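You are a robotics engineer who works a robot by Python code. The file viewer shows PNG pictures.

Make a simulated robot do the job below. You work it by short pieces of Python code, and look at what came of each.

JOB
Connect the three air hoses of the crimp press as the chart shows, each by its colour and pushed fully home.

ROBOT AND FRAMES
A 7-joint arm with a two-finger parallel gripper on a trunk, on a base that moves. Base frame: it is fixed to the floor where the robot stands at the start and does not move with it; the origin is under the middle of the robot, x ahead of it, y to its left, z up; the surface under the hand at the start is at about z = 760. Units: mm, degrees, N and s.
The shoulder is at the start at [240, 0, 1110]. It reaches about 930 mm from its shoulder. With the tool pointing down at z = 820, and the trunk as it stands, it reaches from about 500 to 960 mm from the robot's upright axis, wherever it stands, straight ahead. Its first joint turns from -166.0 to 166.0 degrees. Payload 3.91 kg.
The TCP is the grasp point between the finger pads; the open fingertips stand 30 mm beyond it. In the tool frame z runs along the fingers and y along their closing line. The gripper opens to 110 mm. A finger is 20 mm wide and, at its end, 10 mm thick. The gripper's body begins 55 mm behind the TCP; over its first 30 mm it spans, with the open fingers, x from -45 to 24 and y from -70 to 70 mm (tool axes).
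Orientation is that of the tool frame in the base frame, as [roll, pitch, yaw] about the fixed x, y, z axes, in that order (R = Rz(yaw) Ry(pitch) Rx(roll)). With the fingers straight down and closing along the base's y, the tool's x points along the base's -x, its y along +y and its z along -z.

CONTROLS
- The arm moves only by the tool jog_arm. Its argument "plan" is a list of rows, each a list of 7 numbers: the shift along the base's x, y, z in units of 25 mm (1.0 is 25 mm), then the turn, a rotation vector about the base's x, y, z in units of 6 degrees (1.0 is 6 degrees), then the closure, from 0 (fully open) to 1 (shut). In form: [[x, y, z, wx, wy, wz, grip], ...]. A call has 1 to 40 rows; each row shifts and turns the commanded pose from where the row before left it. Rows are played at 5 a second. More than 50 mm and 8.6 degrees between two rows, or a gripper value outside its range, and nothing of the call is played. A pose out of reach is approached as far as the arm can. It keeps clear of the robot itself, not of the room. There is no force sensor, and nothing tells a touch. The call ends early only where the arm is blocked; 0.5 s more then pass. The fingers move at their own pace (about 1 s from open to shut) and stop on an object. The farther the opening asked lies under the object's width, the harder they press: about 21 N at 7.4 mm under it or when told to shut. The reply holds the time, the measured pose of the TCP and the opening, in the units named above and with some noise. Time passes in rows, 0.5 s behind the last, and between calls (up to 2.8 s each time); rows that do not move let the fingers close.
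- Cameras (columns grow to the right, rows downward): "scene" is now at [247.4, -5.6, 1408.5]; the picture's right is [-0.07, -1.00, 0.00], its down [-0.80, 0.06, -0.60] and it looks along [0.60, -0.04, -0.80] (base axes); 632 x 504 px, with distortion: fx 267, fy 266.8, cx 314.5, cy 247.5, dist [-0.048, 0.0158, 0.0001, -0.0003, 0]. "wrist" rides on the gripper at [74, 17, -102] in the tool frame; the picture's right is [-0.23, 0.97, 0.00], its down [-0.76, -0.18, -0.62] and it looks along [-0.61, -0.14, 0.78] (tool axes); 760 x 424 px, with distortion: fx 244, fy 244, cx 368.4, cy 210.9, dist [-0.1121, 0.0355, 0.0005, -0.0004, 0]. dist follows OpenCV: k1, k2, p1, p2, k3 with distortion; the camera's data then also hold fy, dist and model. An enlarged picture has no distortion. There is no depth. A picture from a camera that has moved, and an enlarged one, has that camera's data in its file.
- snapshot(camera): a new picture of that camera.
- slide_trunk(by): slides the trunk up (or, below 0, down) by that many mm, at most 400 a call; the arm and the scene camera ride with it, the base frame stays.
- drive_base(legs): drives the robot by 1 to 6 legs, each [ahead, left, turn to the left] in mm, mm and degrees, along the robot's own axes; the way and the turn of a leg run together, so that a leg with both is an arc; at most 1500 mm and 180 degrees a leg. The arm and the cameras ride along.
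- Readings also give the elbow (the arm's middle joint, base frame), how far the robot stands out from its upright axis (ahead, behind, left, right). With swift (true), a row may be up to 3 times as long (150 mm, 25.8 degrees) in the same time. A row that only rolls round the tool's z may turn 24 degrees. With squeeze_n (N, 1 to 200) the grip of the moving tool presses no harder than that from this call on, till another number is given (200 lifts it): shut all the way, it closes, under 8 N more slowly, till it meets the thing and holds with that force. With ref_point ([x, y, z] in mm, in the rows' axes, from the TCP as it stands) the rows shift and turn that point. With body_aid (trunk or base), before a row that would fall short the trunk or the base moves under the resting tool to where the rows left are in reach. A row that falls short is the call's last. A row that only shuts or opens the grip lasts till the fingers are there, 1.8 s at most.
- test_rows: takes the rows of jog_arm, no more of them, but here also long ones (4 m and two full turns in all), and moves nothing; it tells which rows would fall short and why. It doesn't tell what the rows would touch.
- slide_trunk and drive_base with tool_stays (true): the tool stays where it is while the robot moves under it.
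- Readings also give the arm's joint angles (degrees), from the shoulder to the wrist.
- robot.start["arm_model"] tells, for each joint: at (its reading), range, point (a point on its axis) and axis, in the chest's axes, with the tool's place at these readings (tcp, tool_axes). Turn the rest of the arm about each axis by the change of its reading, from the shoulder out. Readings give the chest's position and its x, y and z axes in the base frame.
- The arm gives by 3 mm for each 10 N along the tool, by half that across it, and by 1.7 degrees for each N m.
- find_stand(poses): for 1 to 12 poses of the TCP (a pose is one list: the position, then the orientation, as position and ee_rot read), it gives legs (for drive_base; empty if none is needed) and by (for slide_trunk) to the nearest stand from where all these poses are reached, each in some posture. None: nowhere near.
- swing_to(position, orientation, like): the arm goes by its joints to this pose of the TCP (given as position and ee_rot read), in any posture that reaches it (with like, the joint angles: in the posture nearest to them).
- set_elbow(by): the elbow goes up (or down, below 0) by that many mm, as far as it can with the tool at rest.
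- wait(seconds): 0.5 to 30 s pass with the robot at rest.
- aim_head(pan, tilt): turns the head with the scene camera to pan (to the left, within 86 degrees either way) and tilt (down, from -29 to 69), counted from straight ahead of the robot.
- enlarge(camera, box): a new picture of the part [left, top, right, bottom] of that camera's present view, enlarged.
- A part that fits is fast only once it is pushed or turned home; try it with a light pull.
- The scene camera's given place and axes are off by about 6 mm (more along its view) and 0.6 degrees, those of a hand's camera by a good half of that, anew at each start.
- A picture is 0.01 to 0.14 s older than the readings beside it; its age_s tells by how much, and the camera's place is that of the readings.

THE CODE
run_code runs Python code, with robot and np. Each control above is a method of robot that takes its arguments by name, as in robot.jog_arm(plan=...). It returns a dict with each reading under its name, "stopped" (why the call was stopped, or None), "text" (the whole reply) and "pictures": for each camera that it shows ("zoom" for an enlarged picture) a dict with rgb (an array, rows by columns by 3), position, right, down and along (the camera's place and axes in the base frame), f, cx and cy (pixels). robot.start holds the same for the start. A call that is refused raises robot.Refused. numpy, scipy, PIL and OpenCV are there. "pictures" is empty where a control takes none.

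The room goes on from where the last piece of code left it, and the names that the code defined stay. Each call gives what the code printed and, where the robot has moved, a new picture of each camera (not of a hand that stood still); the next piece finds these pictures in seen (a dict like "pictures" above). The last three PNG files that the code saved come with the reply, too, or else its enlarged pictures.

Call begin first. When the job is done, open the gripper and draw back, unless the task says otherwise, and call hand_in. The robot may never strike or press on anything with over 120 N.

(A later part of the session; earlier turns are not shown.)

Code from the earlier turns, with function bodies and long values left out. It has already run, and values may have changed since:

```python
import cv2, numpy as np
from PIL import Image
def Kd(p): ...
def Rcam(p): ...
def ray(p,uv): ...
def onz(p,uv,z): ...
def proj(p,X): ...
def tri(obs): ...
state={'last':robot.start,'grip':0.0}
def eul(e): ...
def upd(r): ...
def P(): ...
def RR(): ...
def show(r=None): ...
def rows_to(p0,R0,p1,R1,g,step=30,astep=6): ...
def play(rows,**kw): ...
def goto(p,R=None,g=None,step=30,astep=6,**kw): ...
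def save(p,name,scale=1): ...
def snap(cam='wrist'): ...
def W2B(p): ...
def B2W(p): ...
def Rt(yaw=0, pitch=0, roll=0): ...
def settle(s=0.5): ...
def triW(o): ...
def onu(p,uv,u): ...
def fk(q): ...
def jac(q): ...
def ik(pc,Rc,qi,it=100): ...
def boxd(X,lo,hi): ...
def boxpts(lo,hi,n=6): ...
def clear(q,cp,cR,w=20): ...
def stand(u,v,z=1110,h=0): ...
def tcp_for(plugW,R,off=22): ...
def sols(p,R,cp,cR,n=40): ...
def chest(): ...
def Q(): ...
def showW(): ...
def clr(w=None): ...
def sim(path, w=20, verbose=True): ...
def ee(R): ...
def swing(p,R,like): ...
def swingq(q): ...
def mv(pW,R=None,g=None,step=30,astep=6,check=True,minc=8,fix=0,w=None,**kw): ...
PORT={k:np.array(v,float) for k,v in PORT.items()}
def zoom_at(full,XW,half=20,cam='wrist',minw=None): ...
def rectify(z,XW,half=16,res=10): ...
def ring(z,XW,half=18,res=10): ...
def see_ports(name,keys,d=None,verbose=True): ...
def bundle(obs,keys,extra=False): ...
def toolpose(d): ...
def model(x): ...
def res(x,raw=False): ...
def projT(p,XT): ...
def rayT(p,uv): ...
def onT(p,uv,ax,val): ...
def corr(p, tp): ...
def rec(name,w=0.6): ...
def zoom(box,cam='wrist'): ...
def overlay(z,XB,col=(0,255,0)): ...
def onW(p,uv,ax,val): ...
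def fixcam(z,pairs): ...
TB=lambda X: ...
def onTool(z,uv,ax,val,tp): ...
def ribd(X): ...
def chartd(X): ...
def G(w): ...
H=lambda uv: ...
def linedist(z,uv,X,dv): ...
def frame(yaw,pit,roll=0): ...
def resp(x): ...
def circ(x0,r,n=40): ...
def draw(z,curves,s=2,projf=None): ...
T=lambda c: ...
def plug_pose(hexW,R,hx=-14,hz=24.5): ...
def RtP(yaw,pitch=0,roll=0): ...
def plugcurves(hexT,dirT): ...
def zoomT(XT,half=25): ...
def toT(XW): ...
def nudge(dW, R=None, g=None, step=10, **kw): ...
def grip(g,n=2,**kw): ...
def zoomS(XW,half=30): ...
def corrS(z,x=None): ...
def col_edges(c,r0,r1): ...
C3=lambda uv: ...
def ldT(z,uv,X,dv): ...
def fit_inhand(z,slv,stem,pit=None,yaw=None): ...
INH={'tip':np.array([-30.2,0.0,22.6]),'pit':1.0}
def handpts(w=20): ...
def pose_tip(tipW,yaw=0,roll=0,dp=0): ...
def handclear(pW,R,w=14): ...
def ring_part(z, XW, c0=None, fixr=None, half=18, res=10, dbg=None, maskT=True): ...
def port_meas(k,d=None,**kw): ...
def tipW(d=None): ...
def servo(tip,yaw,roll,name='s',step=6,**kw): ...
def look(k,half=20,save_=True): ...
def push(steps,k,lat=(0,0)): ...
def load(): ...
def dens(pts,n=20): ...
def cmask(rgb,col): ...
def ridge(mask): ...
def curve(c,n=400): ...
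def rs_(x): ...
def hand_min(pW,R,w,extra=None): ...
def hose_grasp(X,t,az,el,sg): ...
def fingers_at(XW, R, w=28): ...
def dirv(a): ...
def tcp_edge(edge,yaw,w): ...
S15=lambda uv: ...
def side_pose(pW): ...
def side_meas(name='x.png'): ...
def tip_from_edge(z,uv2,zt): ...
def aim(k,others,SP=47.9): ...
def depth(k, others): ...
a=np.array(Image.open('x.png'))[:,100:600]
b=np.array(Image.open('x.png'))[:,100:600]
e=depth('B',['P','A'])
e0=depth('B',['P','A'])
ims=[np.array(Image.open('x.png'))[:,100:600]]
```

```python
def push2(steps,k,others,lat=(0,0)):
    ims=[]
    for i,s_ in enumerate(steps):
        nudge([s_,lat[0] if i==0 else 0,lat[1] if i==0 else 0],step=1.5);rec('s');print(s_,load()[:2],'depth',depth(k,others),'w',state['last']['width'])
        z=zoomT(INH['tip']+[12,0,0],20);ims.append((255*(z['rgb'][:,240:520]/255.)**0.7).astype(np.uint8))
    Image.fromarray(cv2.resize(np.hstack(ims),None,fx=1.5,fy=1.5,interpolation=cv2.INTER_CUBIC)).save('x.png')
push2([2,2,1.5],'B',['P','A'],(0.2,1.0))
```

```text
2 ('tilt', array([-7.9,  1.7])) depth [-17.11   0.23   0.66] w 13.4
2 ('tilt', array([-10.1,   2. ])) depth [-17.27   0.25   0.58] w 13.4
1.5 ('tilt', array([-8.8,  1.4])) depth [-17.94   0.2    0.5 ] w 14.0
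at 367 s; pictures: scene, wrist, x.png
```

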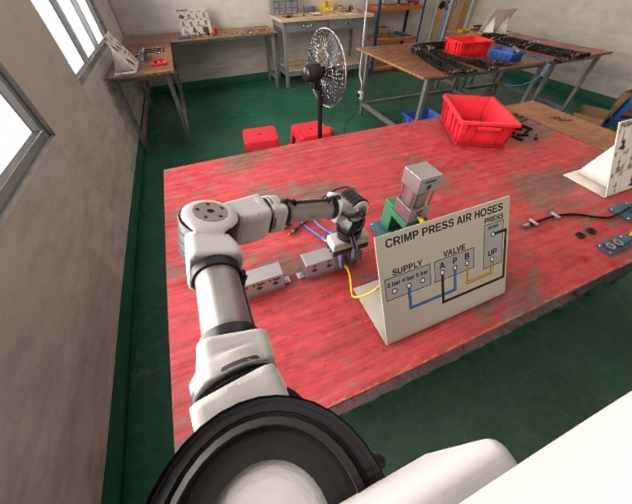

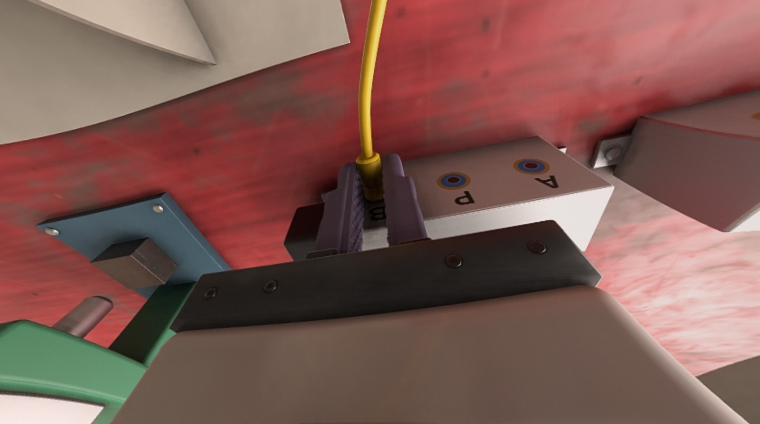

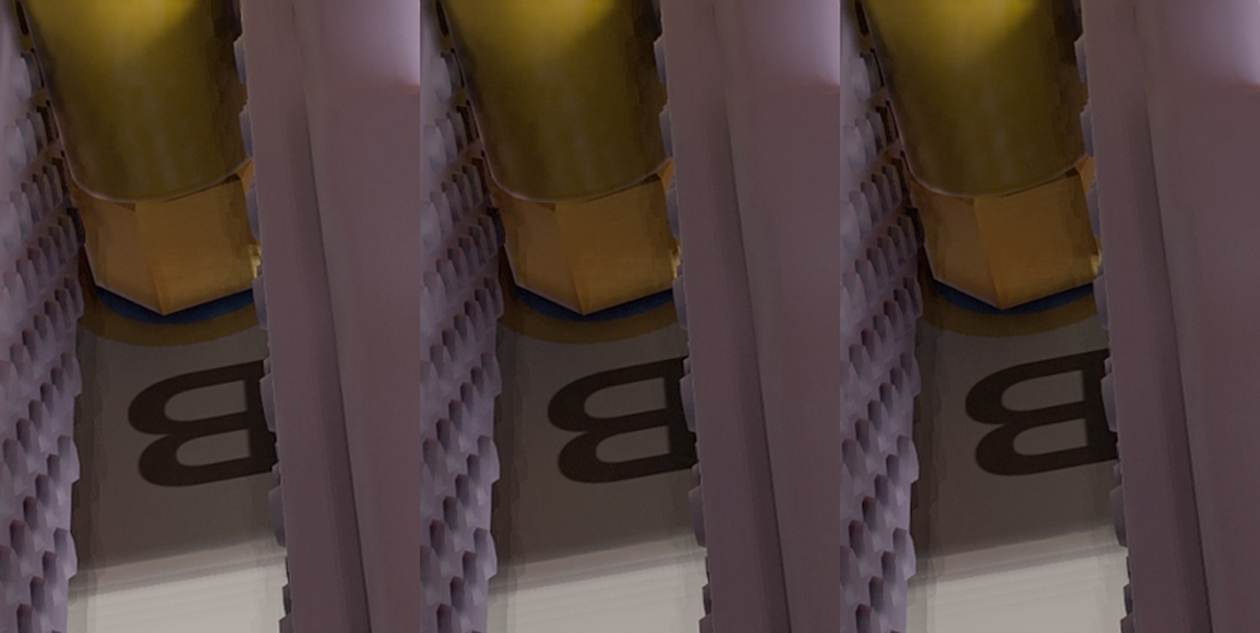

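```python
push2([-7.5,-4,3.5],'B',['P','A'])
```

```text
-7.5 ('tilt', array([ 3.8, -1.9])) depth [-19.3    0.13   0.09] w 13.7
-4 ('tilt', array([ 7.9, -1.7])) depth [-19.27   0.05  -0.19] w 13.7
3.5 ('tilt', array([ 3.5, -1. ])) depth [-19.23   0.06  -0.18] w 13.7
at 372 s; pictures: scene, wrist, x.png
```

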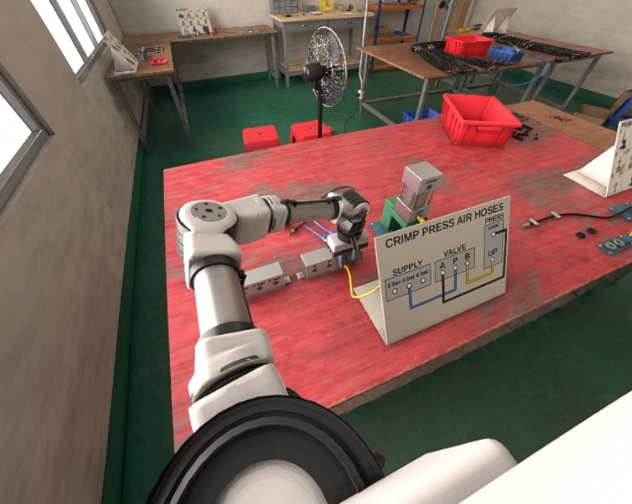

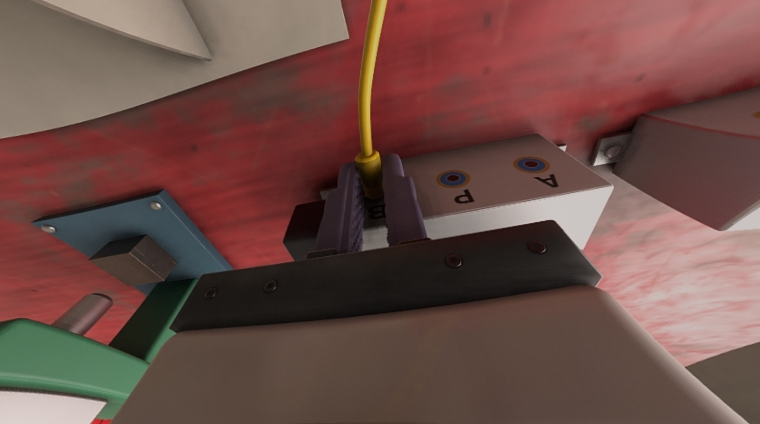

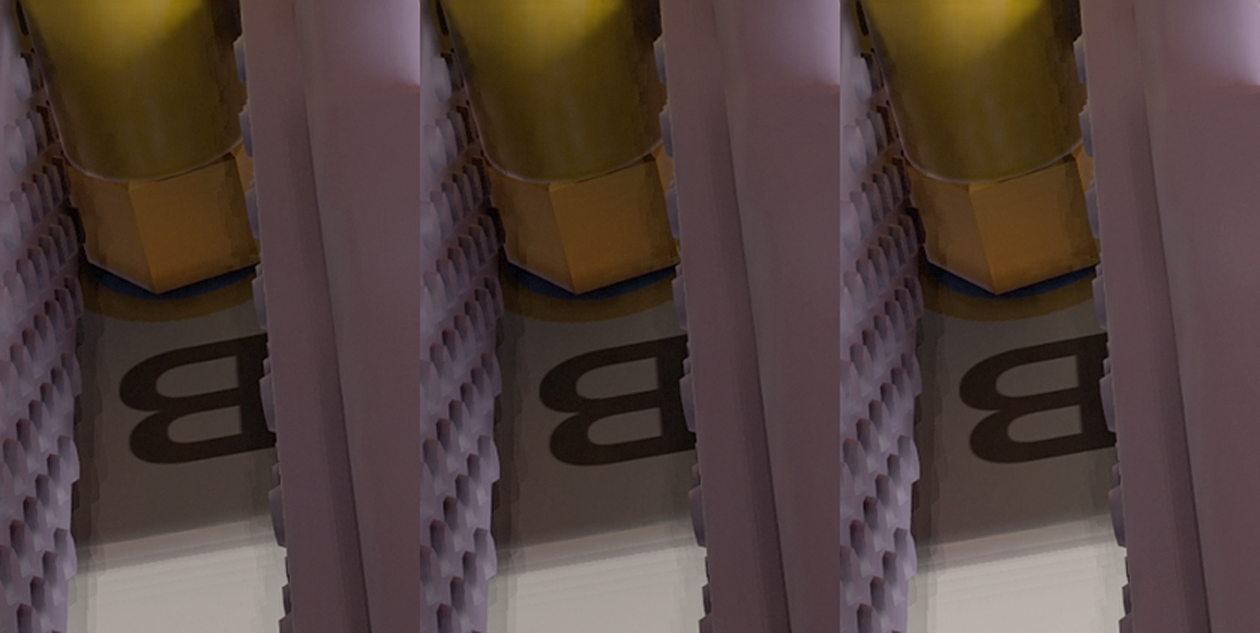

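```python
nudge([2.5,0,0]);grip(G(24),3);settle(0.5);INH['tip']=None
nudge([-4,0,0]);nudge([0,0,45],step=8);d=rec('b_done');showW()
z=zoom_at(d['full'],PORT['B']-[12,0,0],25);save(z,'x.png',1)
mv([760,140,930],Rt(0),step=20,g=G(36));mv([860,130,900],Rt(-80),step=20,astep=8);mv([905,85,850],Rt(-160),step=20,astep=8);d=rec('bl0');showW();print(clr())
zb1=zoom_at(d['full'],np.array([885,80,767]),40);save(zb1,'y.png',2)
```

```text
t 377.0 W [731.41  93.25 869.  ] rotW [-0.   0.3 -0.1] w 23.8 q [ -9.3  93.8 106.   90.2 -93.9 -74.3 -80. ] elbW [ 637.    426.86 1171.3 ] chz 1157.2 
t 384.2 W [905.7   85.88 848.3 ] rotW [  -0.2    0.1 -159.9] w 35.7 q [ 11.5  82.   93.7  29.9 -89.4 -81.3 118.2] elbW [ 617.94  296.5  1108.5 ] chz 1161.1 
{'upper': ('chart', 159), 'fore': ('chart', 115), 'wrist': ('valve', 122), 'body': ('valve', 83), 'cam': ('table', 181), 'fing': ('table', 58)}
at 384 s; pictures: scene, wrist, x.png, y.png
```

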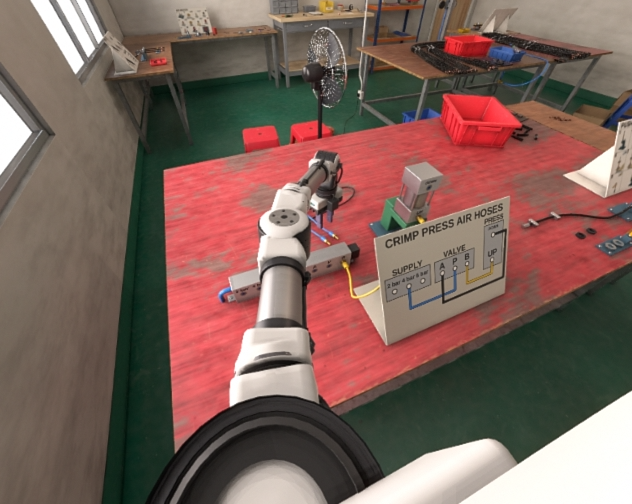

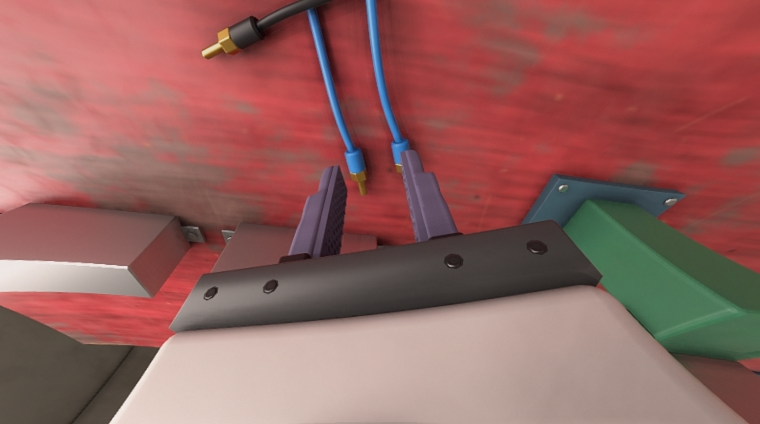

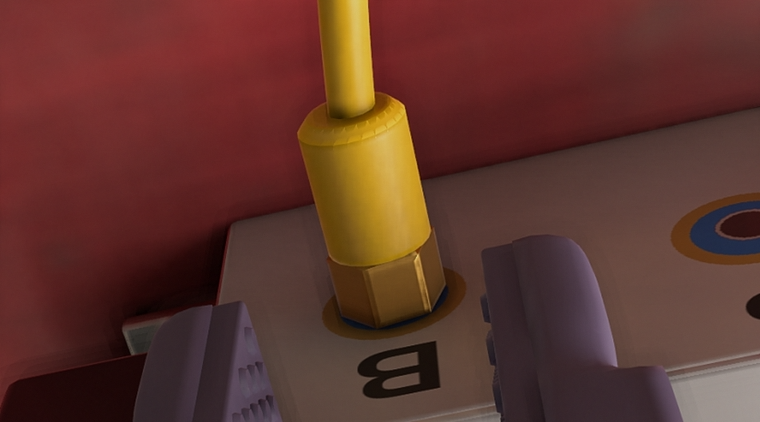

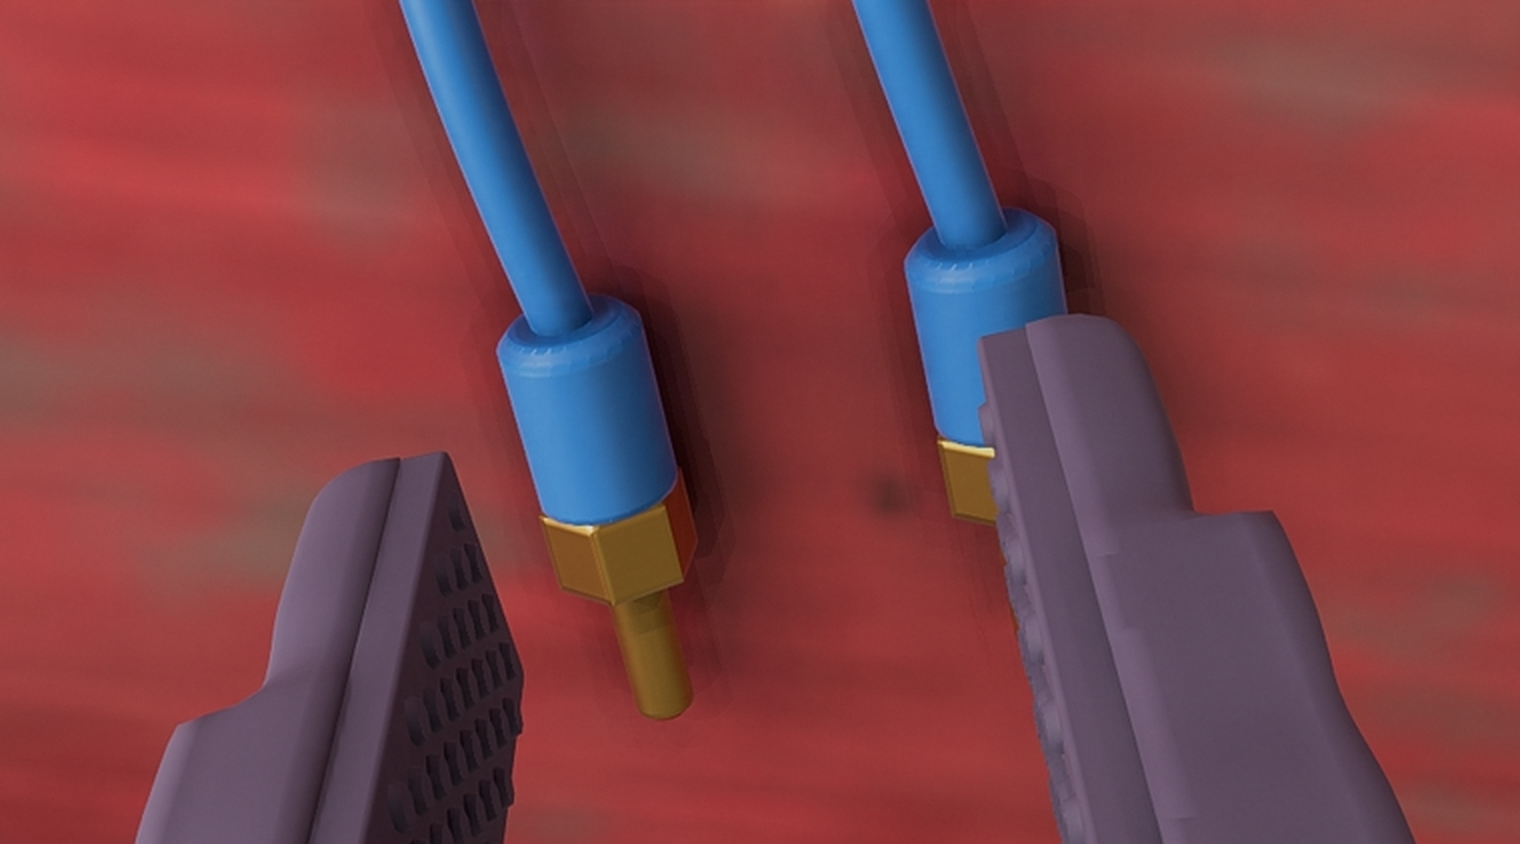

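```python
mv([870,130,900],Rt(-160),step=20)
r=upd(robot.drive_base(legs=[[10,-110,0]],tool_stays=True));print(r['stopped'],r['robot x, y, heading'],B2W([*r['robot x, y, heading'][:2],0]));showW();print(clr())
mv([915,62,840],Rt(-158),step=15);d=rec('bl1');showW();print(clr())
zb1=zoom_at(d['full'],np.array([888,56,767]),30);save(zb1,'x.png',2)
```

```text
None [134.8, 267.3, -17.9] [ 46.63 295.71   0.  ]
t 388.8 W [870.89 129.53 900.7 ] rotW [   0.1    0.1 -160.1] w 35.7 q [-22.7  86.3  93.8  76.1 -87.2 -85.3 106.1] elbW [ 631.1   399.13 1134.2 ] chz 1162.7 
{'upper': ('chart', 254), 'fore': ('chart', 172), 'wrist': ('valve', 152), 'body': ('valve', 125), 'cam': ('valve', 223), 'fing': ('valve', 68)}
t 391.2 W [915.56  62.37 839.5 ] rotW [   0.     0.2 -158. ] w 35.7 q [ -5.9  80.6  93.3  50.9 -84.8 -81.3 112. ] elbW [ 640.86  298.39 1100.1 ] chz 1162.7 
{'upper': ('chart', 156), 'fore': ('chart', 118), 'wrist': ('valve', 122), 'body': ('valve', 80), 'cam': ('table', 174), 'fing': ('table', 51)}
at 391 s; pictures: scene, wrist, x.png
```

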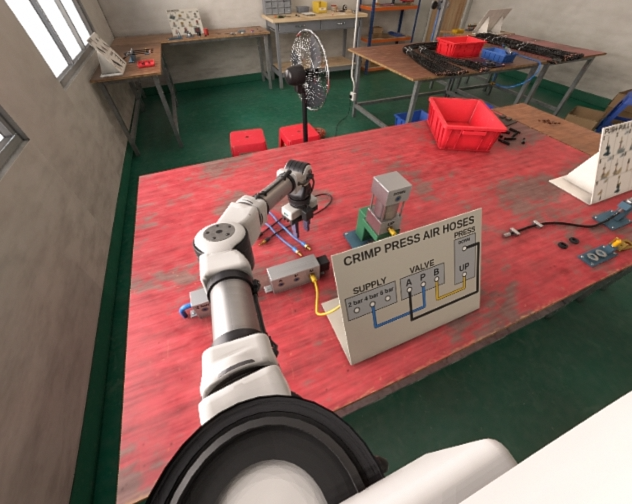

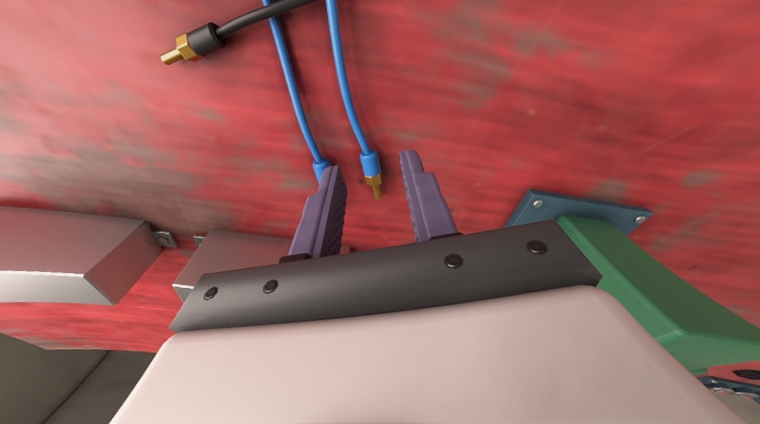

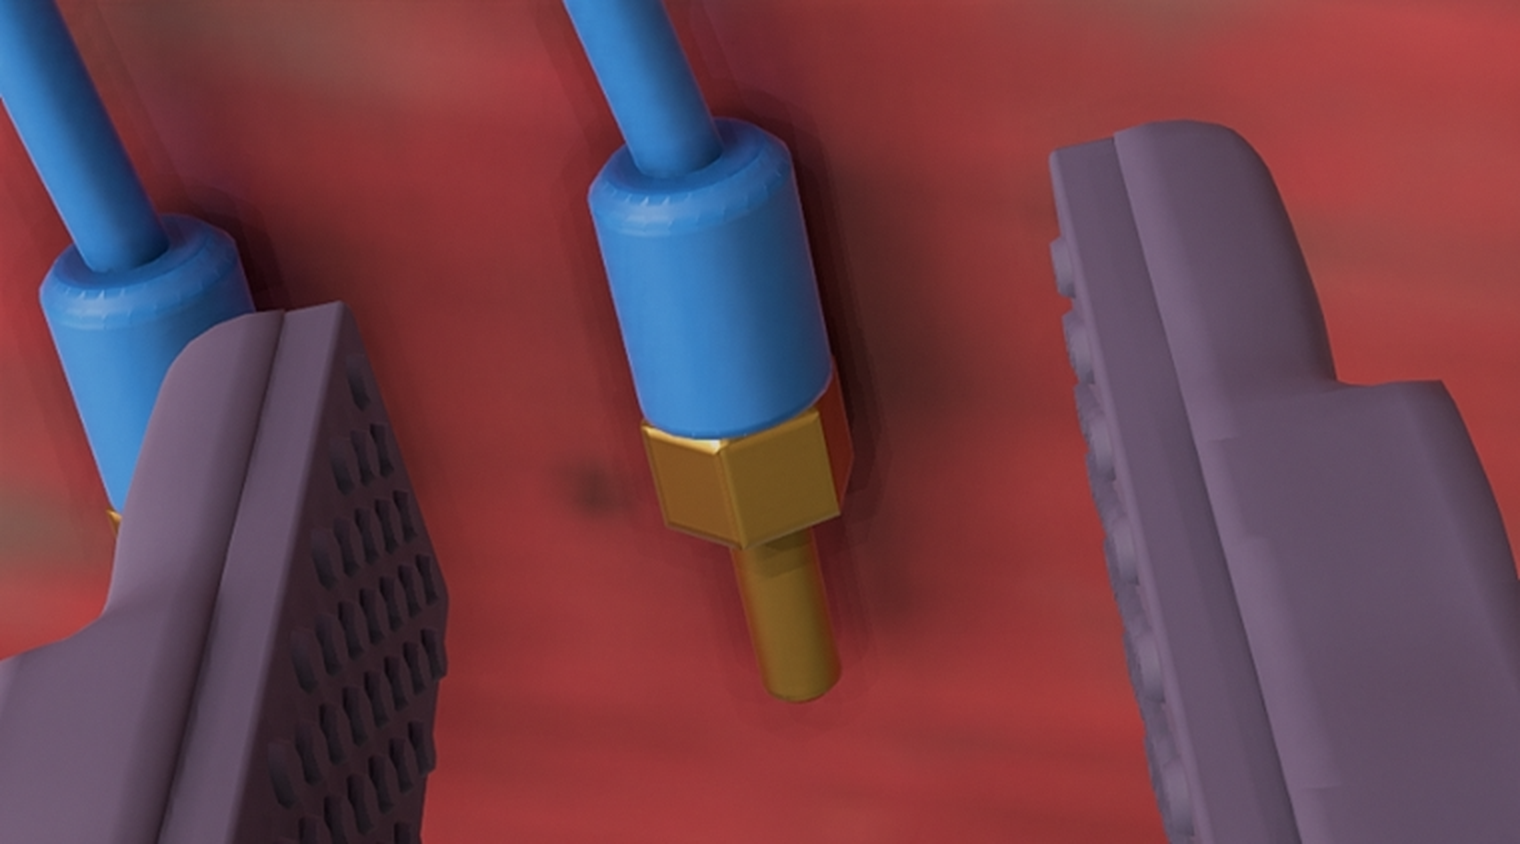

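```python
def plug_from(z,rear2,tip2,zz=767):
    r_=onW(z,H(rear2),2,zz);t_=onW(z,H(tip2),2,zz);yaw=np.degrees(np.arctan2(*(t_-r_)[[1,0]]));print('rear',r_,'tip',t_,'len',np.linalg.norm(t_-r_),'yaw',yaw)
    return (r_+t_)/2,yaw
def grasp_target(mid,yaw,tipx=-32.5,z=791.3):
    p=mid+dirv(yaw)*(21.5+1+tipx);p[2]=z;return p
def approach(mid,yaw,w=28,z=791.3):
    p=grasp_target(mid,yaw,z=z);R=Rt(yaw)
    mv(p+[0,0,25],R,g=G(w),step=10,w=w,minc=3);d=rec('s')
    nudge(p+[0,0,2.5]-B2W(d['tp'][0]),R*d['tp'][1].inv()*RR(),step=6);d=rec('s');showW();print('target',p,'at',B2W(d['tp'][0]),clr())
    zz=zoomT([-8,0,24],25);Image.fromarray(draw(zz,plugcurves([-14.5,0,B2W(d['tp'][0])[2]-767],[-1,0,0]),projf=projT)).save('x.png');return p,zz
mid,yw=plug_from(zb1,(682,153),(802,677))
p,zz=approach(mid,yw)
```

```text
rear [908.33  64.38 767.  ] tip [867.3   48.65 767.  ] len 43.941602512276994 yaw -159.0274035863842
t 394.6 W [896.64  58.18 793.8 ] rotW [   0.2   -0.3 -159.3] w 27.6 q [ -6.3  76.6  94.7  53.1 -81.6 -78.5 110.8] elbW [ 639.12  295.31 1075.9 ] chz 1162.7 
target [897.15  60.09 791.3 ] at [896.95  58.41 793.07] {'upper': ('chart', 149), 'fore': ('chart', 102), 'wrist': ('valve', 76), 'body': ('valve', 36), 'cam': ('table', 126), 'fing': ('table', 4)}
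at 395 s; pictures: scene, wrist, x.png
```

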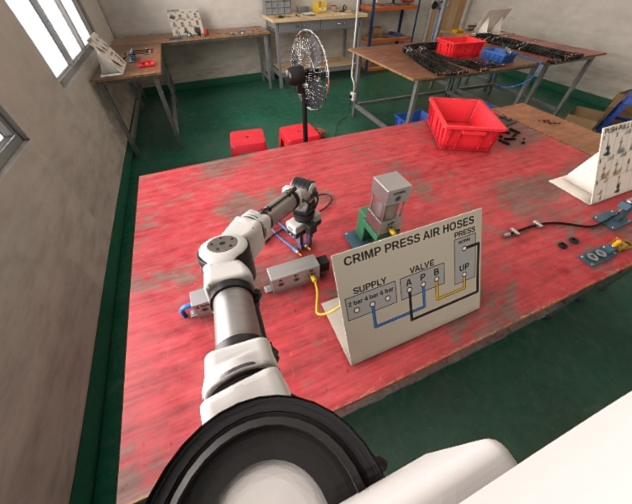

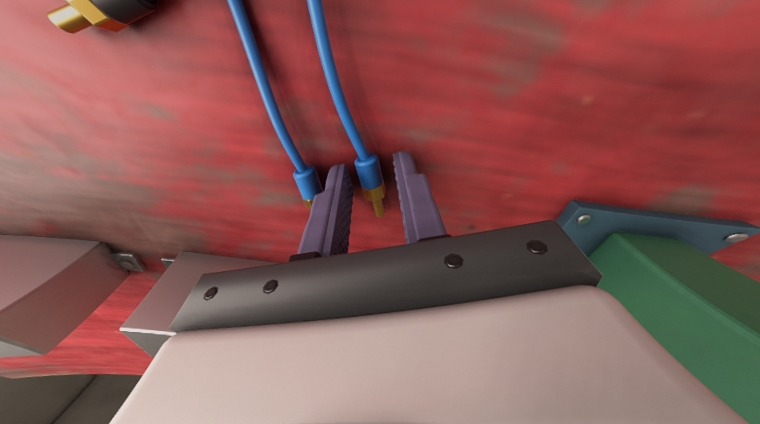

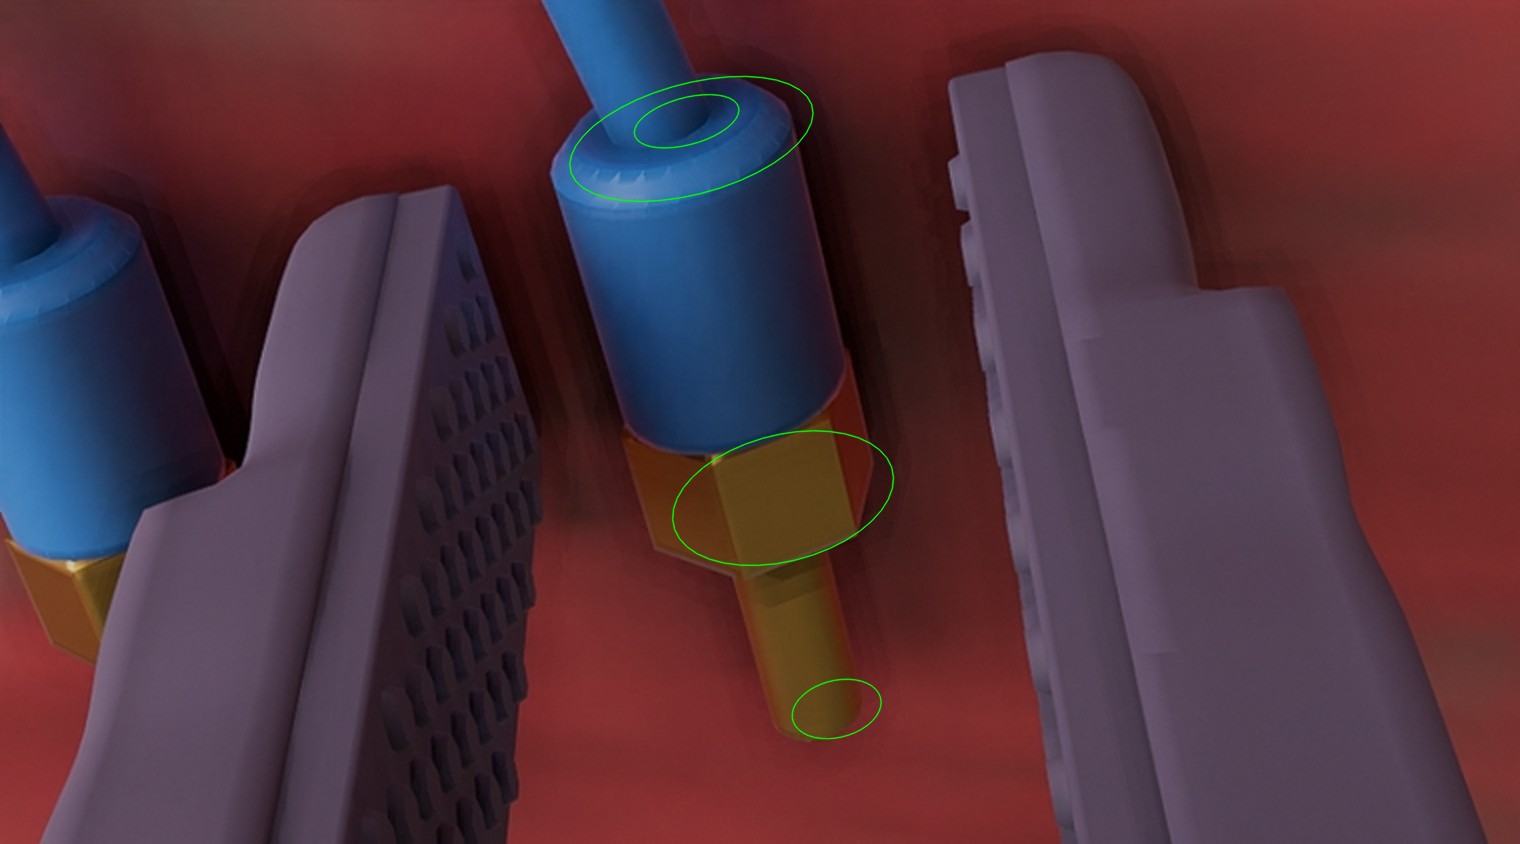

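```python
nudge(B2W(RR().apply([0,-0.8,0]))+[0,0,-1.8]);grip(1.0,3);rec('s');showW();print(B2W(state['view']['tp'][0]))
nudge([0,0,50],step=8);d=rec('bl2');zg=zoomT([-8,0,24],25);save(zg,'x.png',1)
upd(robot.aim_head(pan=-5,tilt=45))
mv([905,110,900],Rt(-170),step=8);d=rec('bl3',1.0);showW()
zs=zoomS([1000,130,800],150);save(zs,'y.png',1.5)
```

```text
t 396.9 W [897.21  59.   793.4 ] rotW [   0.2   -0.3 -159.3] w 13.7 q [ -6.4  76.5  94.7  53.1 -81.4 -78.5 110.8] elbW [ 639.45  296.89 1074.4 ] chz 1162.7 
[897.2   59.89 792.9 ]
t 404.7 W [906.21 108.83 899.4 ] rotW [   0.     0.2 -170.1] w 13.7 q [-15.7  85.5  90.5  63.9 -86.2 -87.4 121.5] elbW [ 641.64  357.14 1120.3 ] chz 1152.0
at 405 s; pictures: scene, wrist, x.png, y.png
```

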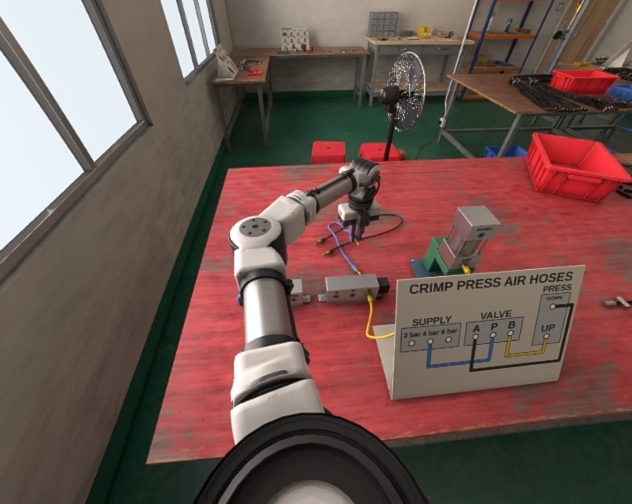

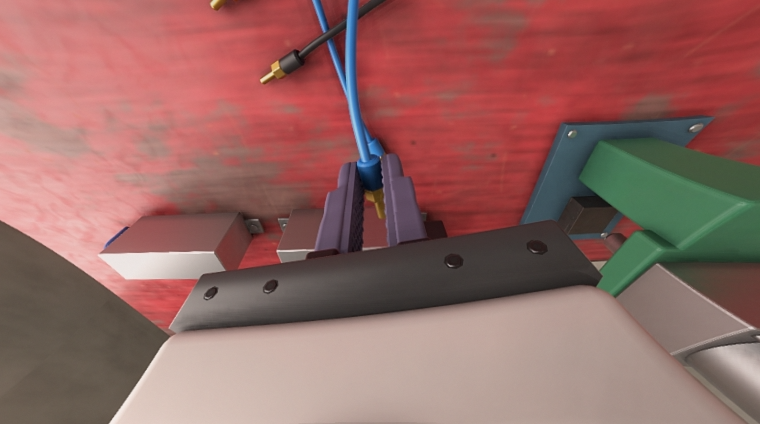

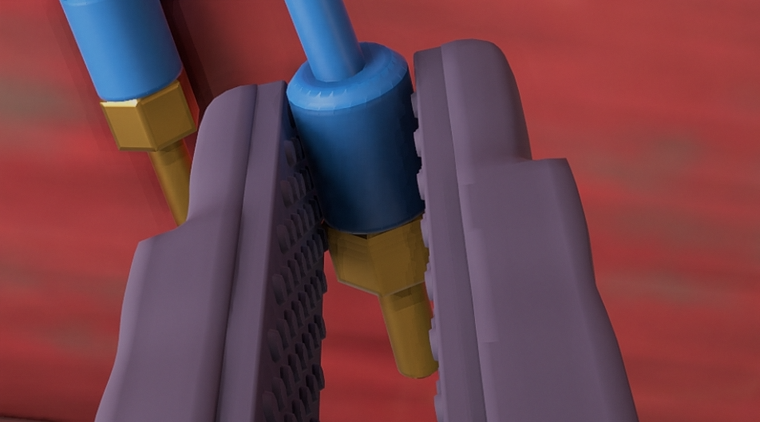

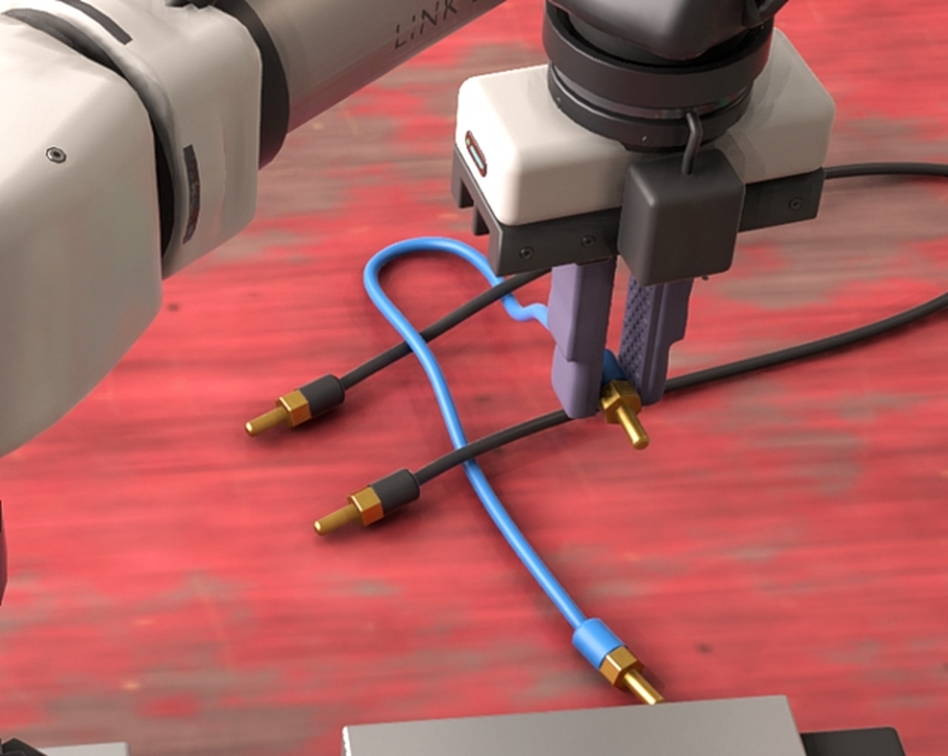

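```python
mv([930,200,940],Rt(-180),step=6,astep=3);d=rec('bl4',1.0);showW()
zs=zoomS([1000,180,800],150);save(zs,'x.png',1.2)
mv([950,290,970],Rt(-180),step=6,astep=3);d=rec('bl5',1.0);showW()
zs=zoomS([1000,220,800],150);save(zs,'y.png',1.2)
```

```text
t 409.9 W [928.13 200.84 940.5 ] rotW [  -0.1    0.1 -179.8] w 13.7 q [-23.4  87.5  87.7  62.8 -86.8 -91.  140.3] elbW [ 629.09  403.11 1142.  ] chz 1156.4 
t 415.3 W [949.29 289.03 968.8 ] rotW [   0.3   -0.4 -179.9] w 13.7 q [-28.5  88.   85.1  57.9 -85.2 -93.  150.5] elbW [ 621.25  432.1  1158.1 ] chz 1167.3
at 415 s; pictures: scene, wrist, x.png, y.png
```

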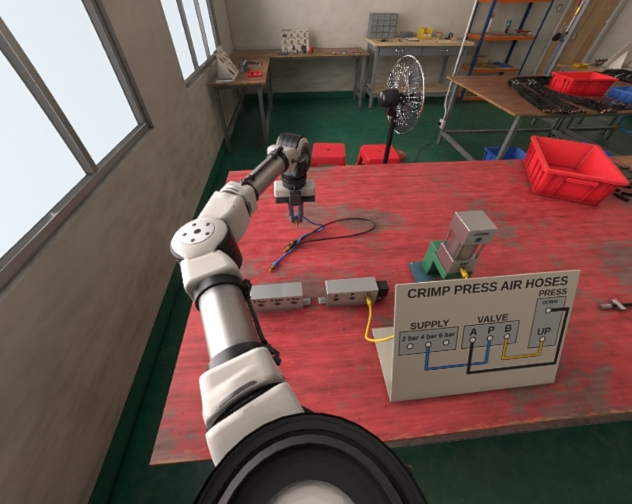

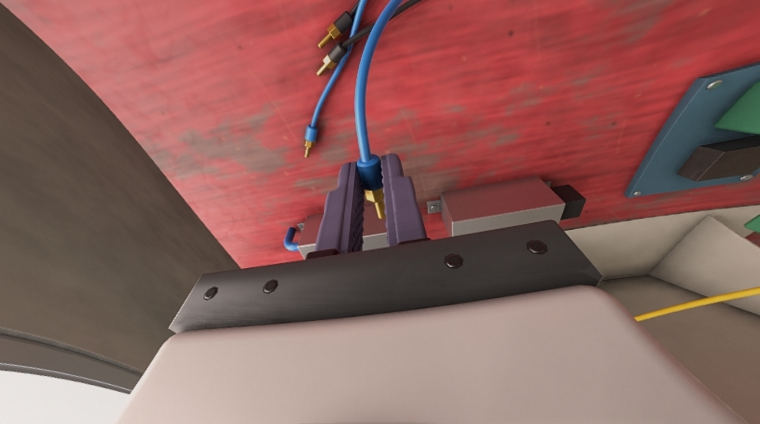

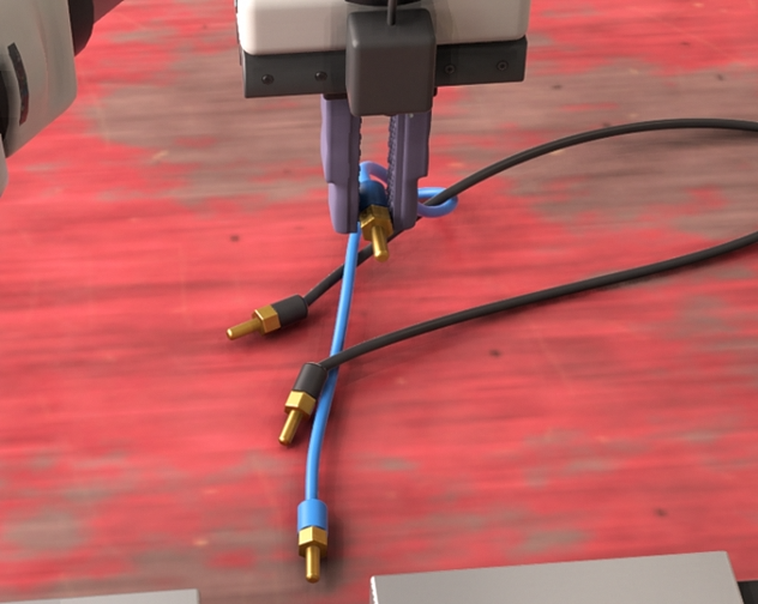

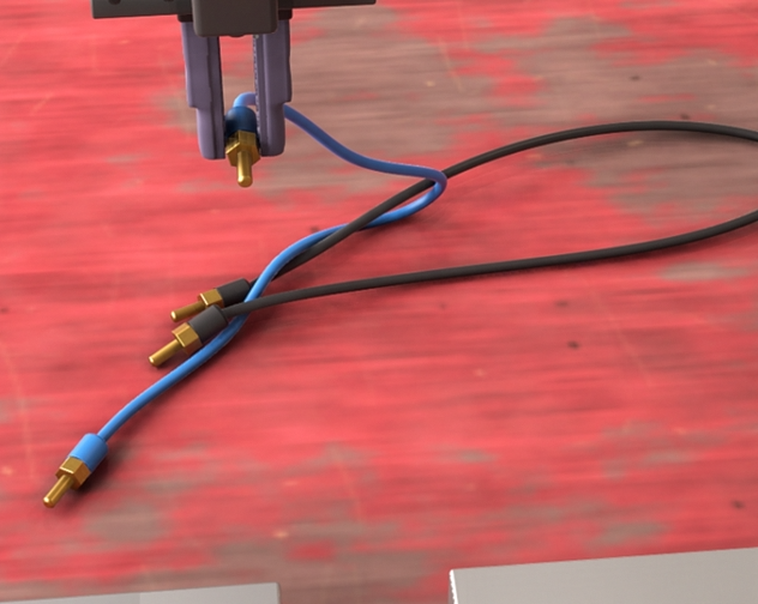

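```python
mv([920,390,980],Rt(-180),step=6,astep=3);d=rec('bl6',1.0);showW()
zs=zoomS([980,270,800],170);save(zs,'x.png',1.2)
mv([890,470,1010],Rt(-180),step=6,astep=3);d=rec('bl7',1.0);showW()
zs=zoomS([950,320,800],170);save(zs,'y.png',1.2)
```

```text
t 420.6 W [923.13 388.81 980.5 ] rotW [  0.2   0.1 180. ] w 13.7 q [-41.2  87.3  82.5  65.5 -84.4 -95.4 156. ] elbW [ 580.77  503.54 1153.8 ] chz 1167.3 
t 425.2 W [ 889.52  471.91 1009.4 ] rotW [ -0.1   0.2 179.9] w 13.7 q [-50.9  88.1  79.7  69.5 -84.7 -99.2 161.8] elbW [ 539.14  550.78 1160.7 ] chz 1167.3
at 425 s; pictures: scene, wrist, x.png, y.png
```

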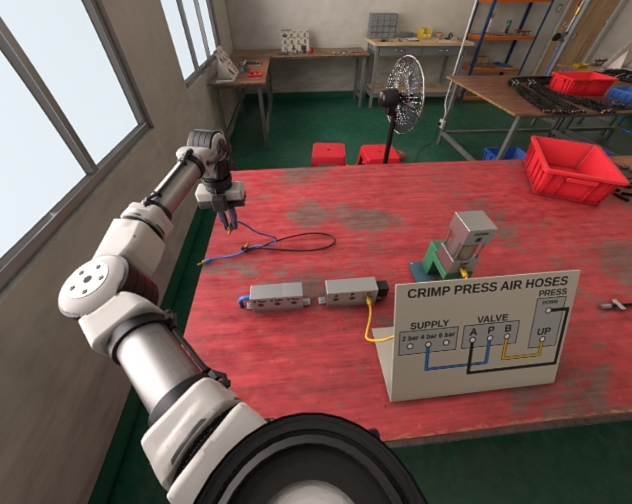

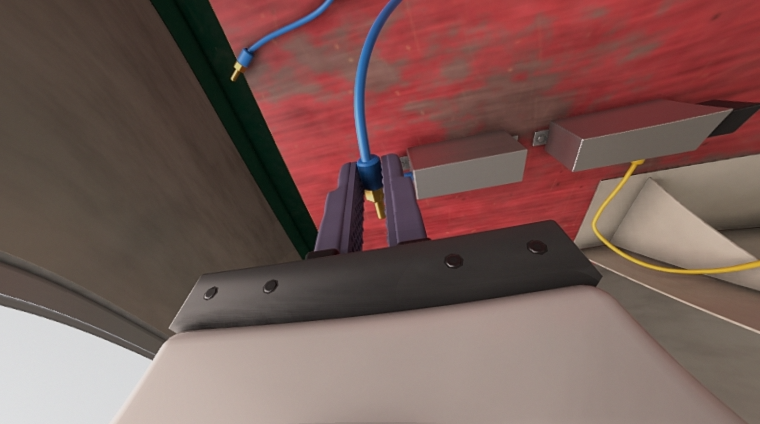

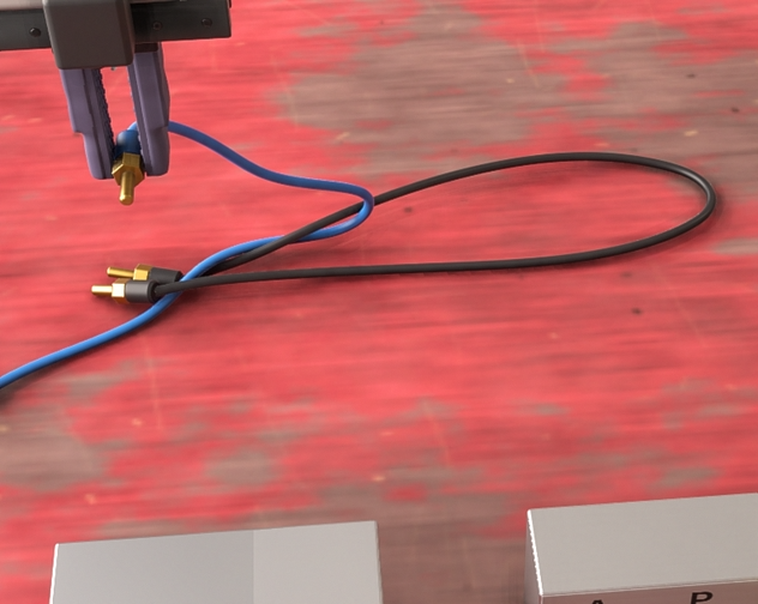

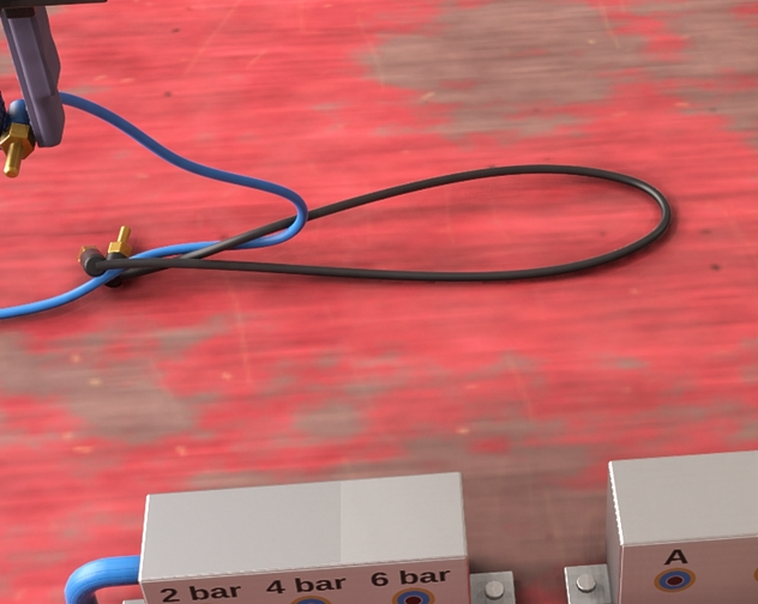

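```python
mv([910,410,1070],Rt(-175),step=6,astep=3);d=rec('bl8',1.0);showW()
zs=zoomS([980,380,850],200);save(zs,'x.png',1.2)
mv([920,370,1140],Rt(-170),step=6,astep=3);d=rec('bl9',1.5);showW()
zs=zoomS([980,350,880],200);save(zs,'y.png',1.2)
```

```text
t 429.6 W [ 908.11  411.08 1069.8 ] rotW [  -0.2    0.  -174.9] w 13.7 q [ -42.8   92.5   75.9   65.2  -86.5 -104.1  152.6] elbW [ 574.08  510.32 1191.5 ] chz 1167.3 
t 435.2 W [ 919.82  369.37 1138.7 ] rotW [   0.2   -0.  -170.3] w 13.7 q [ -36.   101.1   76.2   57.3  -92.1 -107.3  147.1] elbW [ 589.97  472.26 1235.5 ] chz 1156.4
at 435 s; pictures: scene, wrist, x.png, y.png
```

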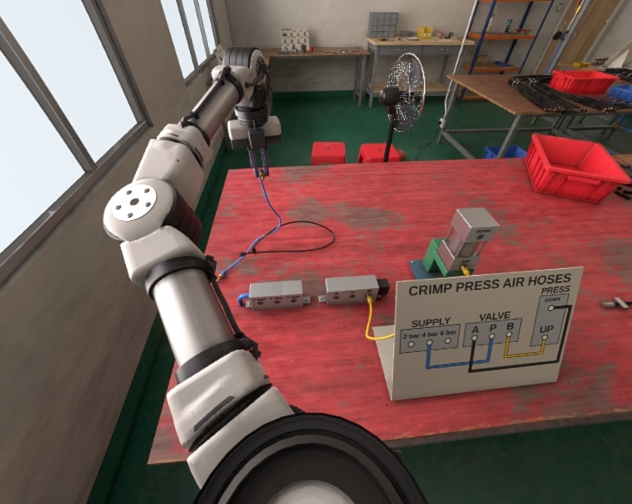

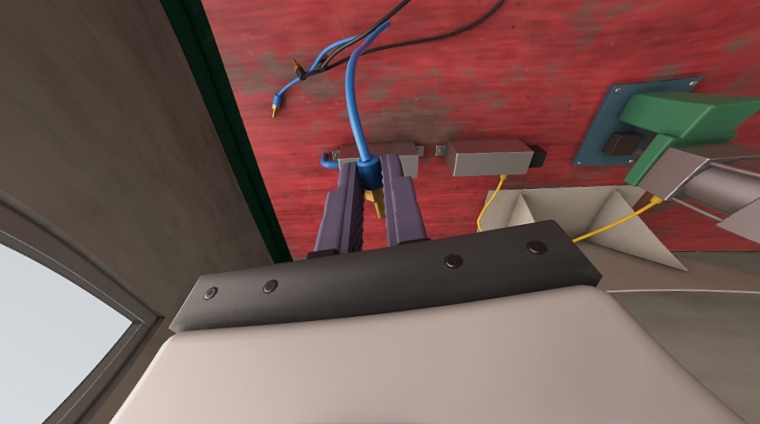

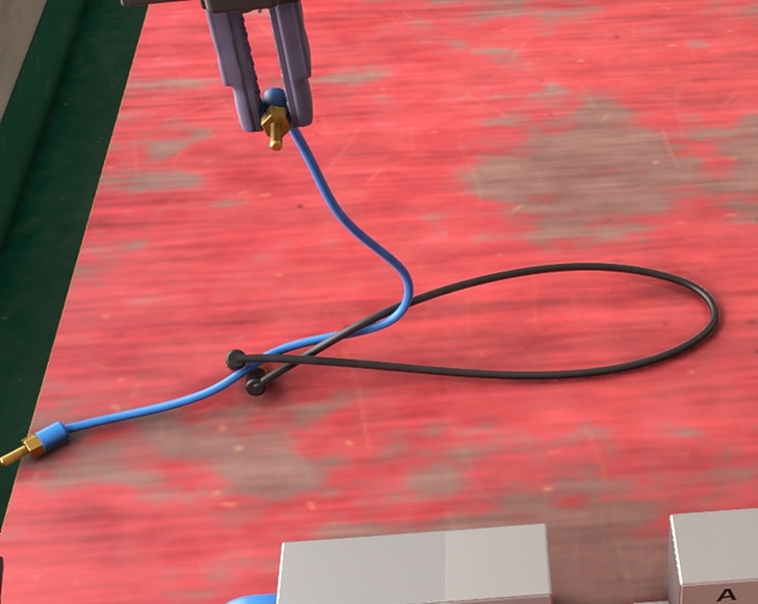

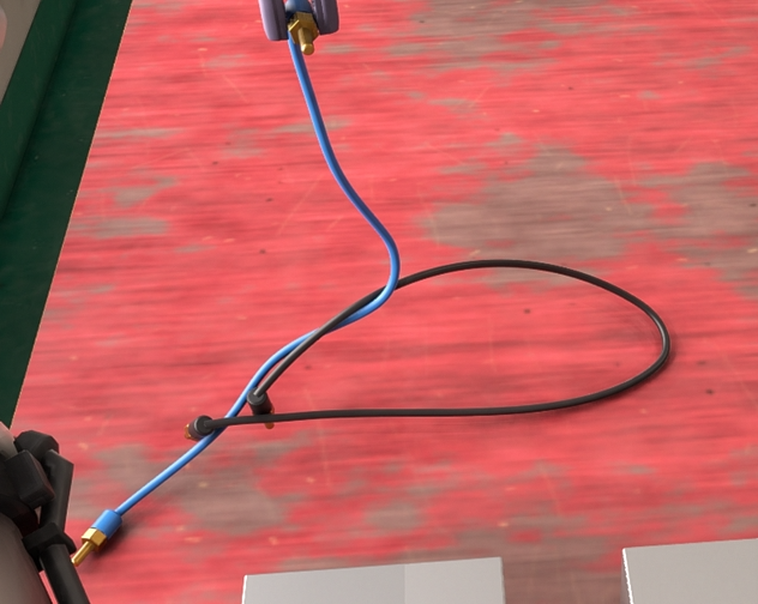

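```python
mv([940,370,1210],Rt(-165,-20),step=6,astep=3);d=rec('bl10',1.5);showW()
zs=zoomS([970,370,900],220);save(zs,'x.png',1.2)
mv([940,380,1280],Rt(-165,-30),step=6,astep=3);d=rec('bl11',1.5);showW()
zs=zoomS([970,370,900],220);save(zs,'y.png',1.2)
```

```text
t 439.8 W [ 940.82  369.7  1210.9 ] rotW [  19.8    -0.09 -164.97] w 13.7 q [-40.7 106.2  73.8  66.7 -85.2 -96.6 138. ] elbW [ 566.17  490.14 1268.9 ] chz 1159.4 
t 444.7 W [ 940.9   379.28 1279.6 ] rotW [  30.      0.09 -165.05] w 13.7 q [-43.3 110.9  70.5  68.6 -82.4 -93.1 138.1] elbW [ 550.32  495.66 1297.9 ] chz 1159.4
at 445 s; pictures: scene, wrist, x.png, y.png
```

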